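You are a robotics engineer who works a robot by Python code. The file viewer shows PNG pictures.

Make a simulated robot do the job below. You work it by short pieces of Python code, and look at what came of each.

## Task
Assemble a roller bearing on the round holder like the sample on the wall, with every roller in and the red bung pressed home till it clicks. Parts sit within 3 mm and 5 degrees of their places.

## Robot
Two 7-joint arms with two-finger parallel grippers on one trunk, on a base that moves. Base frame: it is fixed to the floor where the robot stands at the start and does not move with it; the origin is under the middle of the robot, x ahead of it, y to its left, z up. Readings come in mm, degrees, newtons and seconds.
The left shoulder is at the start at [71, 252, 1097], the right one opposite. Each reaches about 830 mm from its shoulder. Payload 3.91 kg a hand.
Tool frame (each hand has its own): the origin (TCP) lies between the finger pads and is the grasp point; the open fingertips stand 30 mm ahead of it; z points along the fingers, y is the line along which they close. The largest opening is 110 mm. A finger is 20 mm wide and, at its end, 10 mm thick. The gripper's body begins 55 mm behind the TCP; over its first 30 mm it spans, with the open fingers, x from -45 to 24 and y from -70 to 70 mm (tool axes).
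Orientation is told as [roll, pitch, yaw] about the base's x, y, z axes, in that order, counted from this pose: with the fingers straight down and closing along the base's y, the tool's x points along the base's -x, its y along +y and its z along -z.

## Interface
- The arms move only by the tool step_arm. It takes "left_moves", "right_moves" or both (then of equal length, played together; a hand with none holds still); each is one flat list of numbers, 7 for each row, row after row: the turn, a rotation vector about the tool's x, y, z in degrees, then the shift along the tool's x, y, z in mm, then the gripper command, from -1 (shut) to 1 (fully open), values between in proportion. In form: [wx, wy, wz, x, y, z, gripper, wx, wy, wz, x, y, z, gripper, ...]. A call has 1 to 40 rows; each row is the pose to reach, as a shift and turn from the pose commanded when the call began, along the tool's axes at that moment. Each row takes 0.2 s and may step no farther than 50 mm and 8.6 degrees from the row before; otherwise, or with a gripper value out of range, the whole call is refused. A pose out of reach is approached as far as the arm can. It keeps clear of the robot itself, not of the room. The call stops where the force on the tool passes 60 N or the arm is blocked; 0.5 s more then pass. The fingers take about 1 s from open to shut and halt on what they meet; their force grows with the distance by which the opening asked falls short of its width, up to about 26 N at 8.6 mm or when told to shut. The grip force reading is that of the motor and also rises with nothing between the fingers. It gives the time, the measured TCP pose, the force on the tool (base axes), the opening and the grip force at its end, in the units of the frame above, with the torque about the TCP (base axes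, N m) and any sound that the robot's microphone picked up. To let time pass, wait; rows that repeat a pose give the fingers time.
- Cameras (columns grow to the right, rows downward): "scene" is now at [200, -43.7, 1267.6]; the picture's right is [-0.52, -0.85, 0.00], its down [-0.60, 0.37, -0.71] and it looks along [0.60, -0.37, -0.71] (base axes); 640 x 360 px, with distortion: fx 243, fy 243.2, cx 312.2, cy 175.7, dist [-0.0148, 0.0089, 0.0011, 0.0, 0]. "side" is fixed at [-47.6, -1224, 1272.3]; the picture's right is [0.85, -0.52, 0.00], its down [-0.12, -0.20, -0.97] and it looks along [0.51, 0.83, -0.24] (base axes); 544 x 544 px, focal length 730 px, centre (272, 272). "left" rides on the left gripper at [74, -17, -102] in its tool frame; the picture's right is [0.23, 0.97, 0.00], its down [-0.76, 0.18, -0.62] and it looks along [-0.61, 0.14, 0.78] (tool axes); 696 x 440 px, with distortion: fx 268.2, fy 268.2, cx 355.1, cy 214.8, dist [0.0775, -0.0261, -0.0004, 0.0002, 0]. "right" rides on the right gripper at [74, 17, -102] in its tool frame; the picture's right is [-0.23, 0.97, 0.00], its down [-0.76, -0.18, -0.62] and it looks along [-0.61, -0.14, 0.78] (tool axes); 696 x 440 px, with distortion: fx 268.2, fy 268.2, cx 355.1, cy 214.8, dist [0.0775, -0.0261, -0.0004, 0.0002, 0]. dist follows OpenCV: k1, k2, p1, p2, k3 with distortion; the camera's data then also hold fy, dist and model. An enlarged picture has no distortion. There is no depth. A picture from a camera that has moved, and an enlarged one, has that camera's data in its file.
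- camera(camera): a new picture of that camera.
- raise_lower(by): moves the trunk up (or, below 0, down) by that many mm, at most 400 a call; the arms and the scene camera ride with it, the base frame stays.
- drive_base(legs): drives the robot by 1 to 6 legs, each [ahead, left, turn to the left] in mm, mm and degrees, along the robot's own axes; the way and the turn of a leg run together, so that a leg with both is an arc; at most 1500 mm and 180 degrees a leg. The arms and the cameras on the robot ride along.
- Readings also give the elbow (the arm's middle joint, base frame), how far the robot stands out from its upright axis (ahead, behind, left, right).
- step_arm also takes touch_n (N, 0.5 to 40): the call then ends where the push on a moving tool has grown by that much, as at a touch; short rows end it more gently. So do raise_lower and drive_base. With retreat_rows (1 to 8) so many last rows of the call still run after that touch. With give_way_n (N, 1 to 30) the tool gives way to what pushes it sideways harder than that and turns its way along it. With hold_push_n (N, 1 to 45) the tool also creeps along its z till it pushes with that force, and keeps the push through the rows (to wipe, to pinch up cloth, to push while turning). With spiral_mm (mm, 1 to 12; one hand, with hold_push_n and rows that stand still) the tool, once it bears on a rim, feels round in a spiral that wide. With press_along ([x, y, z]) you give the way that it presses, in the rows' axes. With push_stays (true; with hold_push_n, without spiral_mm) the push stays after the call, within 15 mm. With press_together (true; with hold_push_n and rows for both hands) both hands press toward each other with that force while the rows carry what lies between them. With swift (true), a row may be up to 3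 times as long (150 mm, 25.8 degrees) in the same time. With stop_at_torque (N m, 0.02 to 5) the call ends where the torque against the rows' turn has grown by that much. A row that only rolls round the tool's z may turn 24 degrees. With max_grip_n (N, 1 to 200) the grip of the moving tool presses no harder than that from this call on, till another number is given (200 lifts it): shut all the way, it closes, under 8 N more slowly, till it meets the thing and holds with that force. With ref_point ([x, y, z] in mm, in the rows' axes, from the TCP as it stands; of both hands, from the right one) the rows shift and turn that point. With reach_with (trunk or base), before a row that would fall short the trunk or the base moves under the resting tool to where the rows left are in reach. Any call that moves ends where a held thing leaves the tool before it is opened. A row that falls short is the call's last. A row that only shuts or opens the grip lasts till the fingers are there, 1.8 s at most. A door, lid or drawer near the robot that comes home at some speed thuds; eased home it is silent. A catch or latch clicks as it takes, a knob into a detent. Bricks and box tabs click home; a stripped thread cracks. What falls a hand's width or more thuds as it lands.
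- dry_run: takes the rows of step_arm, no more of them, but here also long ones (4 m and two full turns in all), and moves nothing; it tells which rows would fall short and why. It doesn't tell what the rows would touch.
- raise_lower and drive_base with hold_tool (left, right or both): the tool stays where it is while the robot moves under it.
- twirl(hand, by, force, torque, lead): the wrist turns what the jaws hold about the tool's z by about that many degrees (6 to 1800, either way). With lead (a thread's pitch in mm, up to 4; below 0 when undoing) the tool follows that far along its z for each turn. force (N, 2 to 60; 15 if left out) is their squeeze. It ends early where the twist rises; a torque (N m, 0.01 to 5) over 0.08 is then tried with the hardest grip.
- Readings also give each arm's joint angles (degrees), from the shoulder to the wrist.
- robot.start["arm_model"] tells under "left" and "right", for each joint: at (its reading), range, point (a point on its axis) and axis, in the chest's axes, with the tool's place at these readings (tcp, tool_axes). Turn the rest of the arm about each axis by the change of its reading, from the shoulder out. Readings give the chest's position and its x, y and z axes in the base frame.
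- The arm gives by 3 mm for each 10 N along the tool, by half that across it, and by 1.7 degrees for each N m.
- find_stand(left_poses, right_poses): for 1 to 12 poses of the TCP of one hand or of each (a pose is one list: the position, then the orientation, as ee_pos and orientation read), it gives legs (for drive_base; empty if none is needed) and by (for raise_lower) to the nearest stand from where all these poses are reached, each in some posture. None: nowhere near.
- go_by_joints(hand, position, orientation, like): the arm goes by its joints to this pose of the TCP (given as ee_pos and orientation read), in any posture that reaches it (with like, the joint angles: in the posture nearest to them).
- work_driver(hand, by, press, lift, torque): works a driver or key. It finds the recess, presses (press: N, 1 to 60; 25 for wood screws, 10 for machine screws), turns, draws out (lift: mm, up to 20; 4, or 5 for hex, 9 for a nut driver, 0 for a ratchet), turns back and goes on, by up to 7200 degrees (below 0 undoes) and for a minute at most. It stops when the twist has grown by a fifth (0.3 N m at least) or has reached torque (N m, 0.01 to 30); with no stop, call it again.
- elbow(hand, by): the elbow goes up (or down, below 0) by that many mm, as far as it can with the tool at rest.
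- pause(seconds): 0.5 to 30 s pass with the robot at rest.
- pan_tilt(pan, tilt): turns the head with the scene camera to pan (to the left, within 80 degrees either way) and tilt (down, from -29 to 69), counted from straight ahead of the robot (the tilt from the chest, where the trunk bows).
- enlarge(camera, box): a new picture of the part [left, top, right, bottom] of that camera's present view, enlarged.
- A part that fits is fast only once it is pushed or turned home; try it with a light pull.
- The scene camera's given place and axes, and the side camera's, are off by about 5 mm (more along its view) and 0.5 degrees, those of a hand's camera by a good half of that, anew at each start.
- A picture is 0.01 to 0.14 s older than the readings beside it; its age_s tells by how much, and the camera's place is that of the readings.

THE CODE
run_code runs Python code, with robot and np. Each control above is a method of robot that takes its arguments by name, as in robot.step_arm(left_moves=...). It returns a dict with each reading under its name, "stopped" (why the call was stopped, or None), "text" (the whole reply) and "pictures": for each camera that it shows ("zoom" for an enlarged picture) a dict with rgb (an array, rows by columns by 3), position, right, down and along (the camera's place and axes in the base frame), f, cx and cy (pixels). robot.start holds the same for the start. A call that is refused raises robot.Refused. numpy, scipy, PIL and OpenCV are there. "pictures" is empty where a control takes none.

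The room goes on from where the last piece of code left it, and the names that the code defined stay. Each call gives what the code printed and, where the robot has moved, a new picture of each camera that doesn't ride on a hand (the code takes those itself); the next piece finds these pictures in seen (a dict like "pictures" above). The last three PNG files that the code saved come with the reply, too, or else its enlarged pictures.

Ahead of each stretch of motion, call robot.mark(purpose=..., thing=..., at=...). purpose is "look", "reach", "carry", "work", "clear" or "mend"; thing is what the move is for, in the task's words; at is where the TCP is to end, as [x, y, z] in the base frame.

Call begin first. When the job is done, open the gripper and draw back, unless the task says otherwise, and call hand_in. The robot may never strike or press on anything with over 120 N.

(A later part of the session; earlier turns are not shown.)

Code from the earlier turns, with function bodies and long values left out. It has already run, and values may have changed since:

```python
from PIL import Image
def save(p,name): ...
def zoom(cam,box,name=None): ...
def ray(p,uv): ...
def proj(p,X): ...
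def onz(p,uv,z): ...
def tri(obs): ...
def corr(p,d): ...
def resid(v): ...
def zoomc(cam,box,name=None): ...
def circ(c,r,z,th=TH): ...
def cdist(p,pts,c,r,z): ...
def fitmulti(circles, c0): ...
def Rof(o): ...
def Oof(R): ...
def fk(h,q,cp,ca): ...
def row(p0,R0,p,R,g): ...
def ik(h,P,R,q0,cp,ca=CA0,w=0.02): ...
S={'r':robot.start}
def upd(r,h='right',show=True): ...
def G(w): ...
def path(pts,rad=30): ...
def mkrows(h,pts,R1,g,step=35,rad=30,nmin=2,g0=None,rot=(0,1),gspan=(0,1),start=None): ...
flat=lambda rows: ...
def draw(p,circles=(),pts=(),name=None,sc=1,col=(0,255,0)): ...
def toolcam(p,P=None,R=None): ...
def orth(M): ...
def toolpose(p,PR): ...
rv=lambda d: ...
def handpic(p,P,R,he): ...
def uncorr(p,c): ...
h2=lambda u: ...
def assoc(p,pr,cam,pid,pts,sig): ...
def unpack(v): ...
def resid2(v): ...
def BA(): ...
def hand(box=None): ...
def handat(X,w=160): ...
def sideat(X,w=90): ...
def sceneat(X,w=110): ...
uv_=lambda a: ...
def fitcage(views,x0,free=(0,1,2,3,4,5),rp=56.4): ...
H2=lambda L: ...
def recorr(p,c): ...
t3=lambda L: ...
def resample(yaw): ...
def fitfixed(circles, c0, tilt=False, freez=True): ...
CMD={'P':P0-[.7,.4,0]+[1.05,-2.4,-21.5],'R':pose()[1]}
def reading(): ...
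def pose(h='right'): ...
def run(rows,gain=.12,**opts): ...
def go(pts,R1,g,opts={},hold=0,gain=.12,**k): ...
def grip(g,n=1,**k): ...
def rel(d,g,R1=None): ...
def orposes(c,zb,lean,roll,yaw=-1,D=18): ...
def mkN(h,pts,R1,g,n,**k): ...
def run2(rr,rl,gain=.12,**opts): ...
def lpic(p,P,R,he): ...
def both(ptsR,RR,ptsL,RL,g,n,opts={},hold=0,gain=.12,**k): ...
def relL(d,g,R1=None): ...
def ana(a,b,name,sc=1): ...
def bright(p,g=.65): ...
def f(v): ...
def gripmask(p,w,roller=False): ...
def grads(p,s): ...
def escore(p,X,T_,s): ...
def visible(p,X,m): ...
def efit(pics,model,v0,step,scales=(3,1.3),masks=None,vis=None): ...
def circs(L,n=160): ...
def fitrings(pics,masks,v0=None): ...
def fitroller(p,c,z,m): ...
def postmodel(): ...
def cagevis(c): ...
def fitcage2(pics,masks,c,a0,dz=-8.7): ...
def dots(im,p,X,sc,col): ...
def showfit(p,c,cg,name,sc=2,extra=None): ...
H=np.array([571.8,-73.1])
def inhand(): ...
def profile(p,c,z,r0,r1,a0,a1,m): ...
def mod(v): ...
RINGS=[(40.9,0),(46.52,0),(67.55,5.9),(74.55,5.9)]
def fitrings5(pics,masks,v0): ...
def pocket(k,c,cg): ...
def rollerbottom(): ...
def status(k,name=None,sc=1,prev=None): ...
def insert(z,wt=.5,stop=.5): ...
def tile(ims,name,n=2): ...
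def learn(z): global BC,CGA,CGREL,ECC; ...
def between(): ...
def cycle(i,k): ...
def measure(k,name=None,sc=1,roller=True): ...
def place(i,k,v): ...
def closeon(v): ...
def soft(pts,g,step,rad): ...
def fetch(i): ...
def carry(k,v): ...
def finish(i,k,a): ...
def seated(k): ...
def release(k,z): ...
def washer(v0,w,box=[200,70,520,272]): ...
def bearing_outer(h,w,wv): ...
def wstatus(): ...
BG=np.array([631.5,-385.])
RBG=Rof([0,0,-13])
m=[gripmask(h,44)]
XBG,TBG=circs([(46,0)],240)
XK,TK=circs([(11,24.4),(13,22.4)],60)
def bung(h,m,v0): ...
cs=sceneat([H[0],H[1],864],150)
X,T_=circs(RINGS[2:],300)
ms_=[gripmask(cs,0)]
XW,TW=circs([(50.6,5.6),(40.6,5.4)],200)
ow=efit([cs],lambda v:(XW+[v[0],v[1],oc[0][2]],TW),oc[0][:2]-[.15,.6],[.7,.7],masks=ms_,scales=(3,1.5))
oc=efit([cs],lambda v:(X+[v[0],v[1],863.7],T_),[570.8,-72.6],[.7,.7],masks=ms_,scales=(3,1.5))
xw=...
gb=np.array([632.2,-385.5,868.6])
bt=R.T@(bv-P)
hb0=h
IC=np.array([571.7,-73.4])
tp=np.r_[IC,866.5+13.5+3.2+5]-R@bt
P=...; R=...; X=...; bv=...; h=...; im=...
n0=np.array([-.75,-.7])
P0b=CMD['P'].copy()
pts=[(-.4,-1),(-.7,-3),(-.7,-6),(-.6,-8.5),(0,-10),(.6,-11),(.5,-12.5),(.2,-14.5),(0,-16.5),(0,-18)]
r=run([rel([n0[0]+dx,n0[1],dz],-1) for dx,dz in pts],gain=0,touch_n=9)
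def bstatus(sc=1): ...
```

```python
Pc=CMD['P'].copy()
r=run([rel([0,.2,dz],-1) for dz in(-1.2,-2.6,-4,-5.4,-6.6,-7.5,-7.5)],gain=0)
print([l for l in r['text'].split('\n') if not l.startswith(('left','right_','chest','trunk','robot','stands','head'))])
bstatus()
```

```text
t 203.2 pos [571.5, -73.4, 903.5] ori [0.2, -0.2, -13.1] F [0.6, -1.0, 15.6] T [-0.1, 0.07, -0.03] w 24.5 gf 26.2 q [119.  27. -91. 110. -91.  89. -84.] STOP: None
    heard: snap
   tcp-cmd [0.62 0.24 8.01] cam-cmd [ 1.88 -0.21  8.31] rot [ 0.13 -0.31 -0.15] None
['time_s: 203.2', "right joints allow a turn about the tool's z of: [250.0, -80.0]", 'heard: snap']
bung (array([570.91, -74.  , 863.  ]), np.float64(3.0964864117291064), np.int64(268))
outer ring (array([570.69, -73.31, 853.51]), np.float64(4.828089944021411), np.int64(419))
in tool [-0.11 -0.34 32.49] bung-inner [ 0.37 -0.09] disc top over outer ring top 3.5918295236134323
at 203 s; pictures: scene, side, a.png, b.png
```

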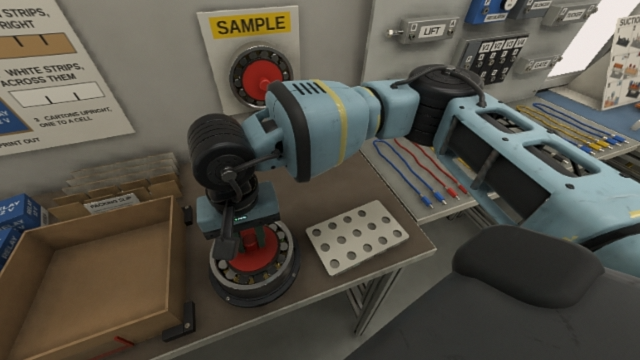

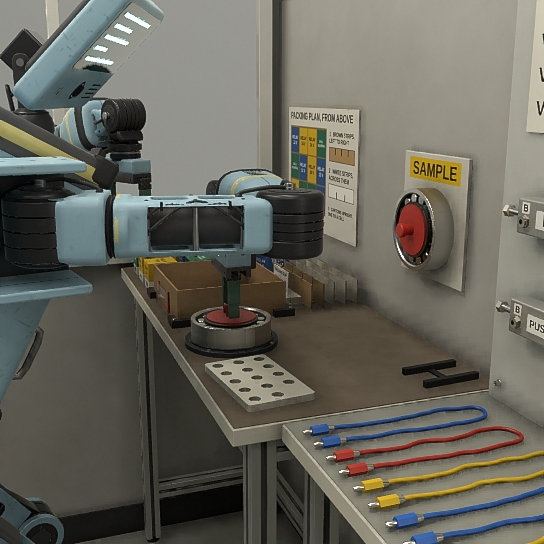

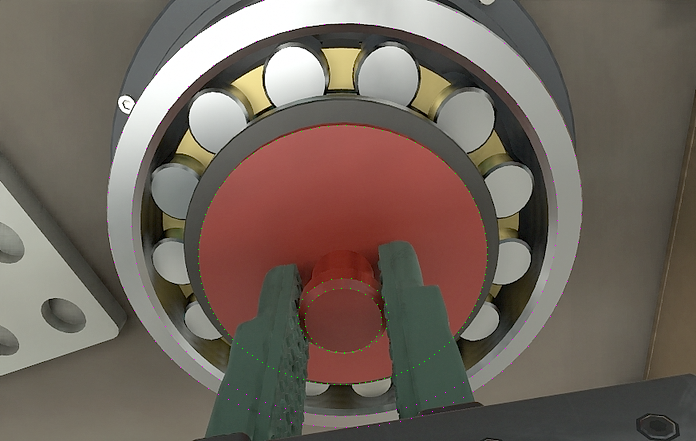

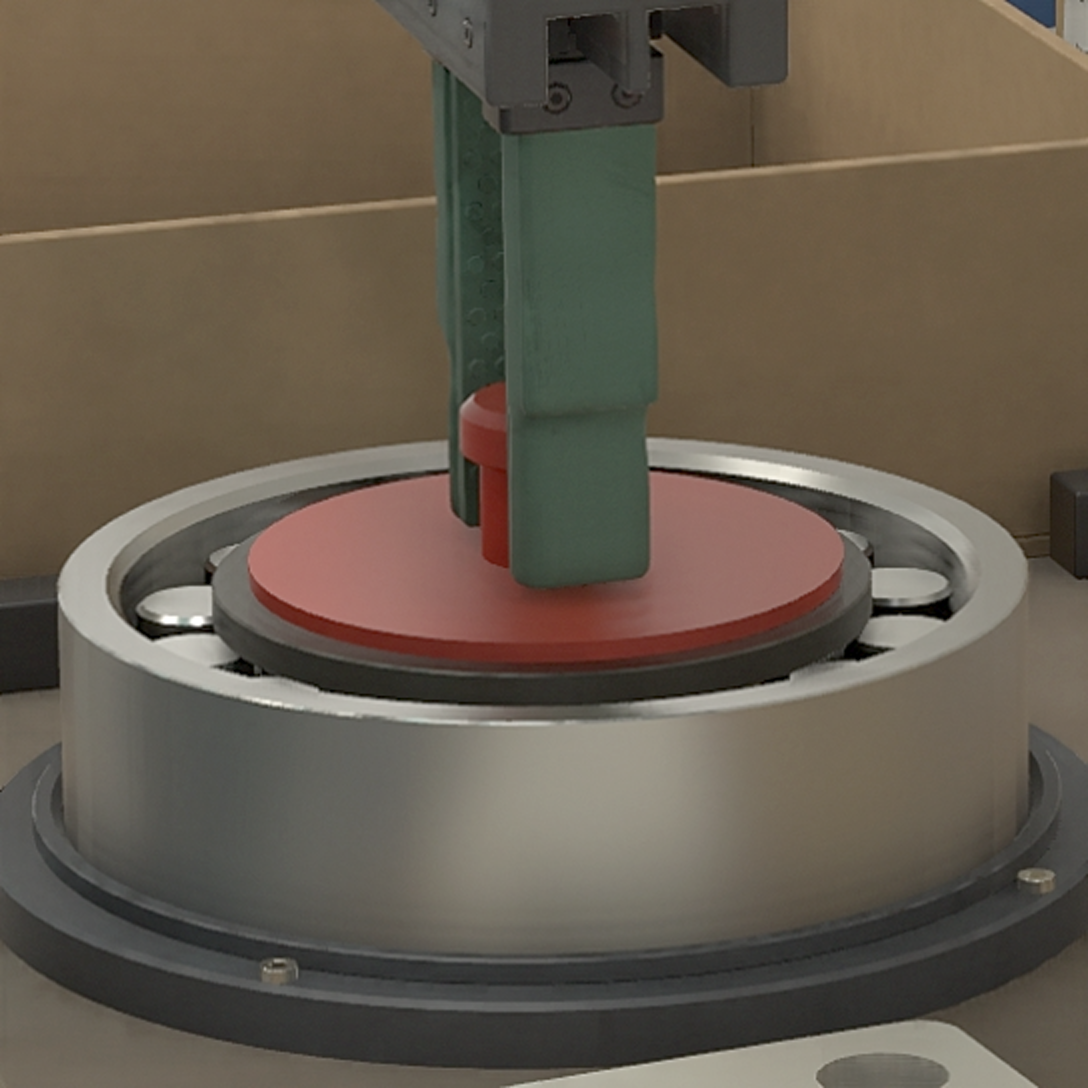

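```python
r=run([rel([0,0,dz],-1) for dz in(2.5,5,7,8.3,9.0,9.0,9.0)],gain=0)
print([l for l in r['text'].split('\n') if not l.startswith(('left','right_','chest','trunk','robot','stands','head'))])
bstatus()
```

```text
t 204.7 pos [571.5, -73.3, 903.5] ori [0.2, -0.2, -13.1] F [3.9, -0.9, -1.1] T [0.04, -0.1, -0.01] w 24.5 gf 26.0 q [119.  26. -91. 110. -91.  89. -84.] STOP: None
   tcp-cmd [ 0.62  0.34 -0.99] cam-cmd [ 1.95 -0.22 -0.7 ] rot [ 0.13 -0.3  -0.15] [2.02, -0.28, -1.79]
['time_s: 204.7', "right joints allow a turn about the tool's z of: [250.0, -80.0]"]
bung (array([570.9 , -74.  , 872.01]), np.float64(3.0256750801598145), np.int64(268))
outer ring (array([570.7 , -73.32, 862.51]), np.float64(4.748227676120605), np.int64(419))
in tool [-0.1  -0.35 32.48] bung-inner [ 0.35 -0.08] disc top over outer ring top 3.599873450478844
at 205 s; pictures: scene, side, a.png, b.png
```

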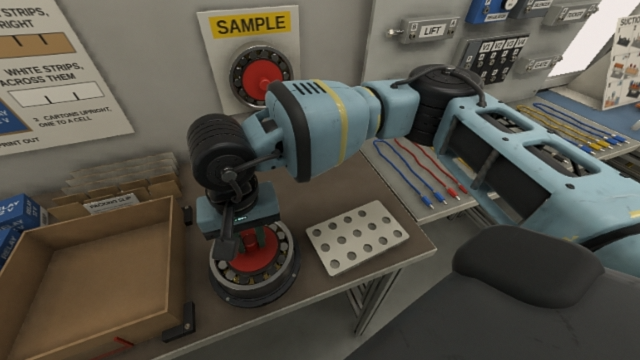

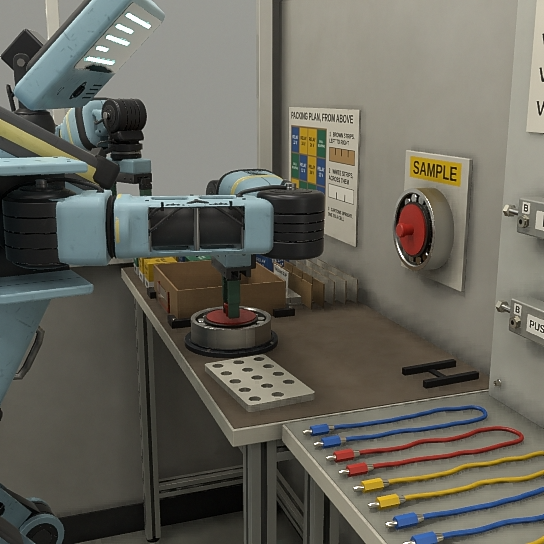

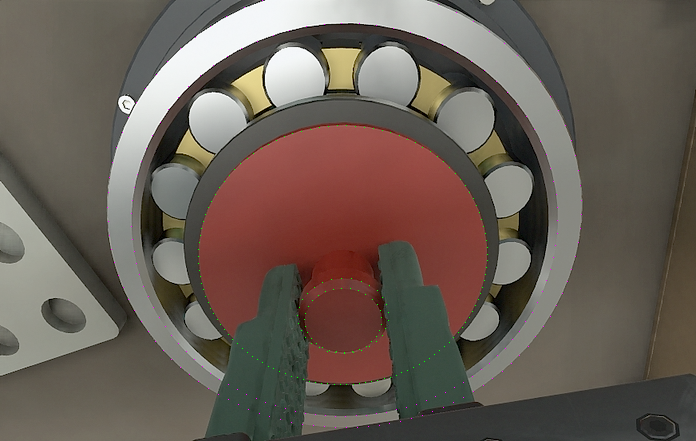

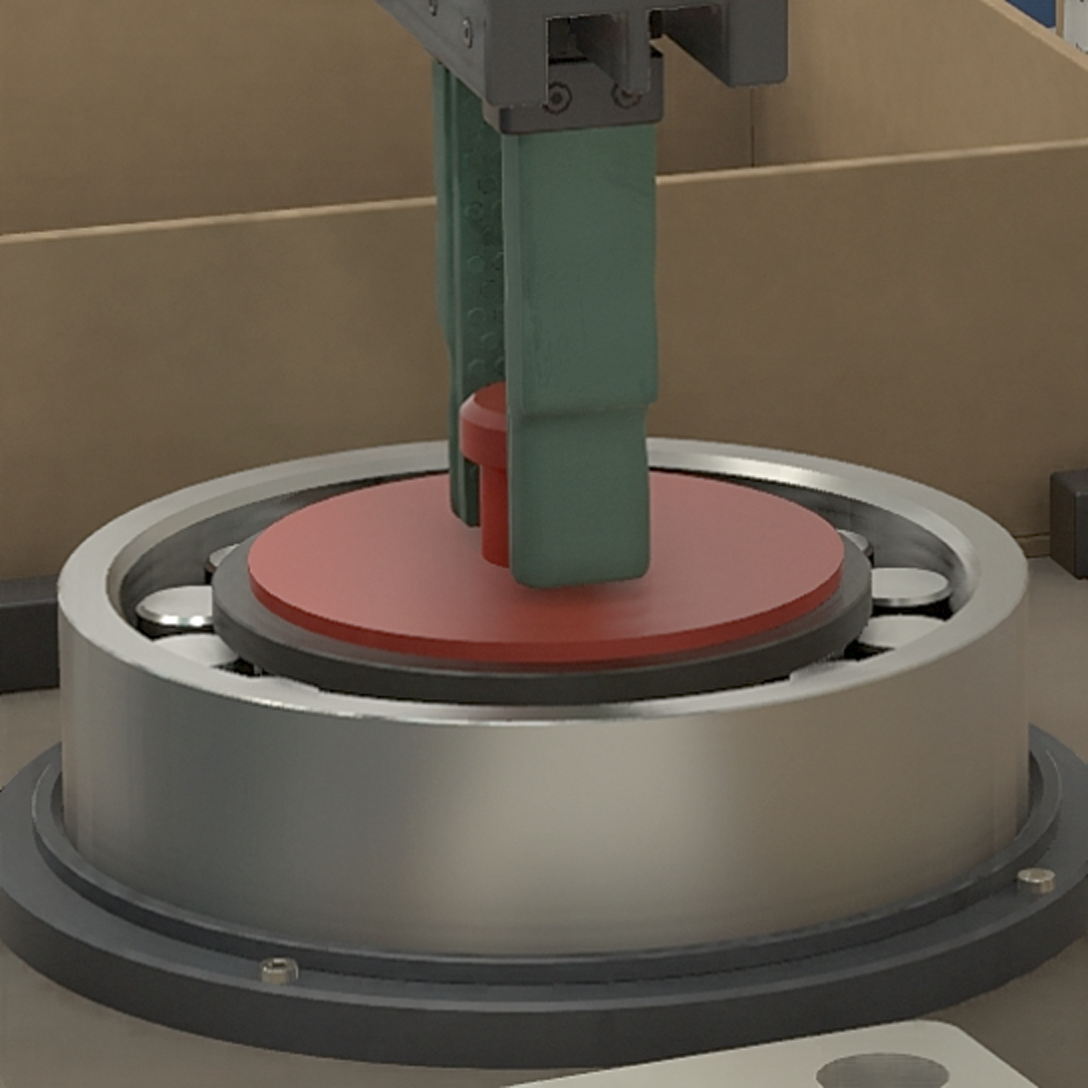

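```python
r=run([rel([0,0,dz],-1) for dz in(1.0,1.7,1.7,1.7)],gain=0)
print([l for l in r['text'].split('\n') if 'heard' in l])
h=hand([160,10,560,263]); P,R=pose(); bv=bung(h,[gripmask(h,26)],P+R@bt); ic,X=bearing_outer(h,26,bv-[0,0,3]); hgt=bv[2]-ic[2]-5.9; print('disc height',hgt, r['right_mean force'])
if hgt<3.9 and r['right_mean force'][2]<-3.2:
    end=np.array([520,-250,1000.])
    robot.mark(purpose='clear',thing='red bung',at=end.tolist())
    run([rel([0,0,-2.4],-1),rel([0,0,-2.4],G(45))],gain=0)
    P,R=pose(); r=go([P+[0,0,70],end],None,1,g0=G(45),gspan=(.05,.6),step=38,rad=30,gain=0)
    print([l for l in r['text'].split('\n') if 'heard' in l])
    cs=sceneat([H[0],H[1],864],160); draw(bright(cs),name='a.png',sc=2)
    sv=sideat([572,-73,862],100); draw(bright(sv),name='b.png',sc=2)
```

```text
t 205.6 pos [571.2, -73.3, 903.5] ori [0.2, -0.1, -13.1] F [0.9, -0.3, -9.2] T [0.0, -0.1, -0.03] w 24.5 gf 25.7 q [119.  27. -91. 110. -91.  89. -83.] STOP: None
   tcp-cmd [ 0.32  0.34 -2.69] cam-cmd [ 1.6  -0.09 -2.42] rot [ 0.14 -0.22 -0.15] [1.76, -0.11, -7.75]
[]
bung (array([570.92, -74.  , 873.72]), np.float64(3.037900383779299), np.int64(268))
outer ring (array([571.08, -73.36, 864.19]), np.float64(4.825839383501166), np.int64(420))
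disc height 3.63118227814366 [1.76, -0.11, -7.75]
t 206.4 pos [570.7, -72.8, 904.0] ori [0.3, -0.2, -13.1] F [0.3, -0.1, -0.9] T [-0.02, -0.01, 0.0] w 44.8 gf 0.1 q [119.  27. -91. 110. -91.  89. -84.] STOP: None
   tcp-cmd [-0.18  0.84  0.21] cam-cmd [0.95 0.44 1.41] rot [ 0.25 -0.29 -0.11] None
t 208.9 pos [520.1, -247.5, 999.4] ori [0.1, 0.2, -12.9] F [-0.6, -0.7, -0.4] T [0.0, -0.01, 0.03] w 110.0 gf 0.0 q [128.  59. -83. 128. -77.  98. -97.] STOP: None
   tcp-cmd [ 0.1  2.5 -0.6] cam-cmd [-0.74  1.61 -0.98] rot [0.22 0.05 0.11] None
[]
at 209 s; pictures: scene, side, a.png, b.png
```

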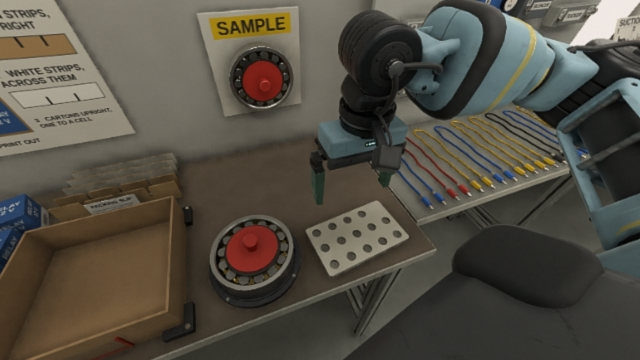

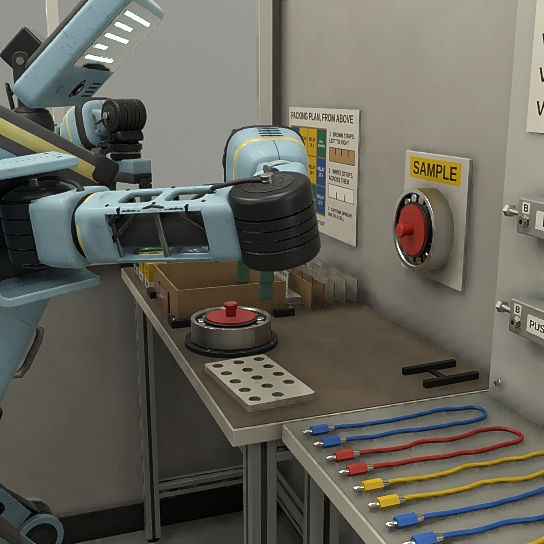

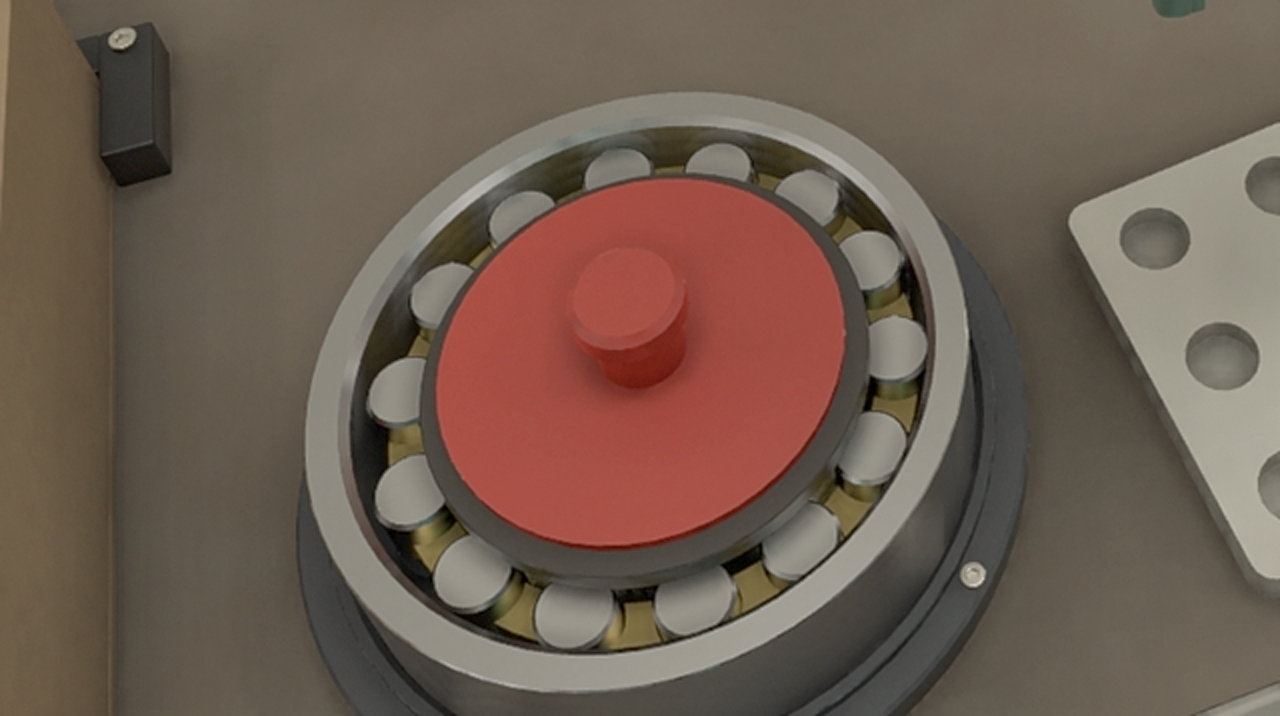

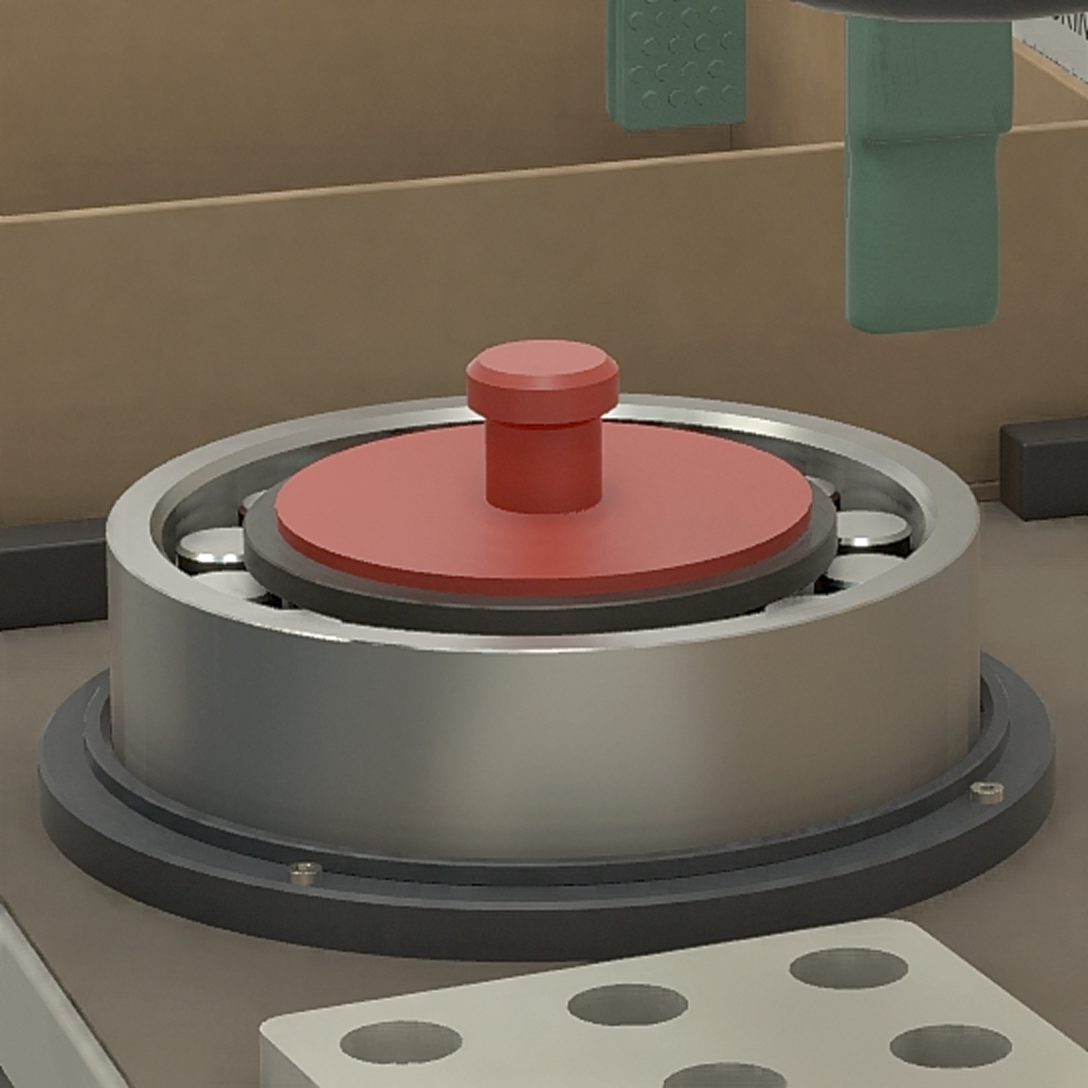

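```python
from PIL import Image
r1 = robot.camera(camera="scene")
r2 = robot.camera(camera="side")
print(r1["text"][:1200])
Image.fromarray(r1["pictures"]["scene"]["rgb"]).resize((1280,720)).save("final_scene.png")
Image.fromarray(r2["pictures"]["side"]["rgb"]).resize((1088,1088)).save("final_side.png")
```

```text
taken
at 209 s; pictures: final_scene.png, final_side.png
```

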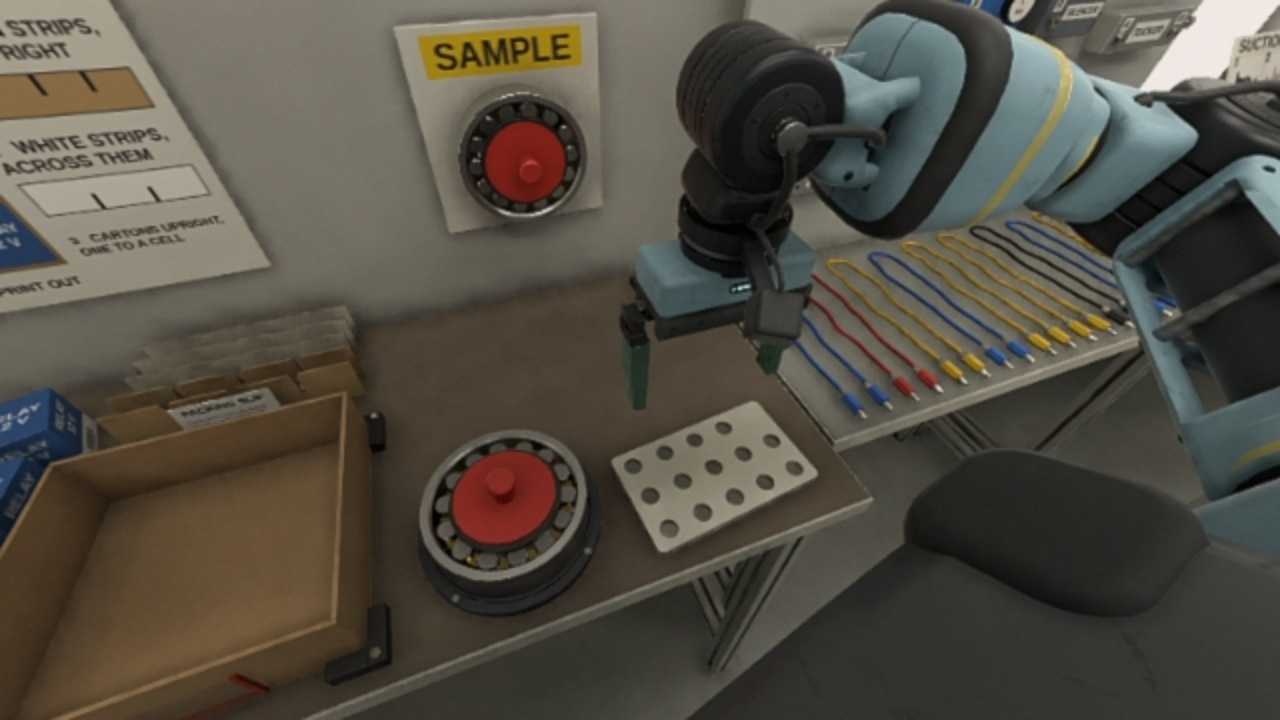

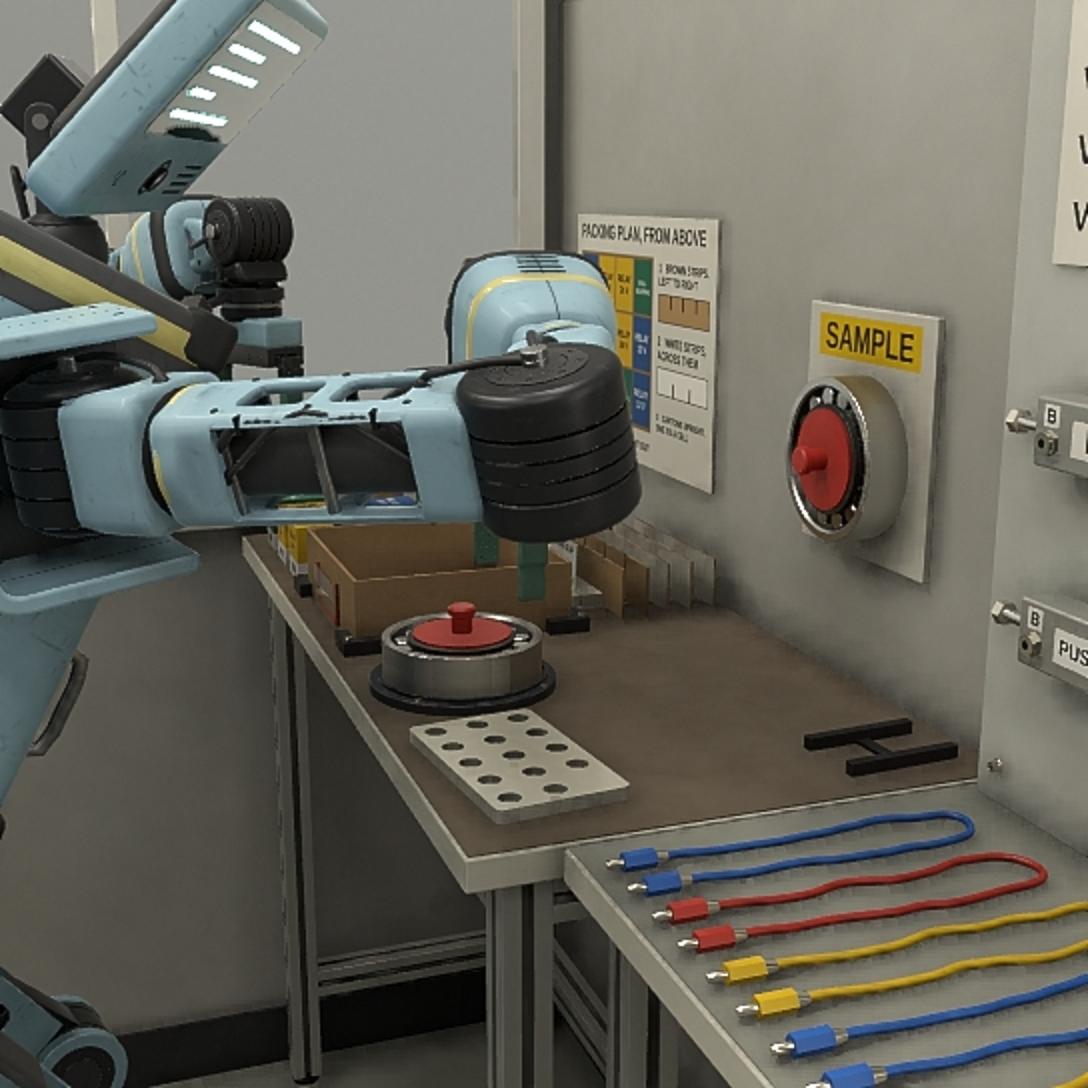

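Request:
hand_in()

```text
Handed in.
```

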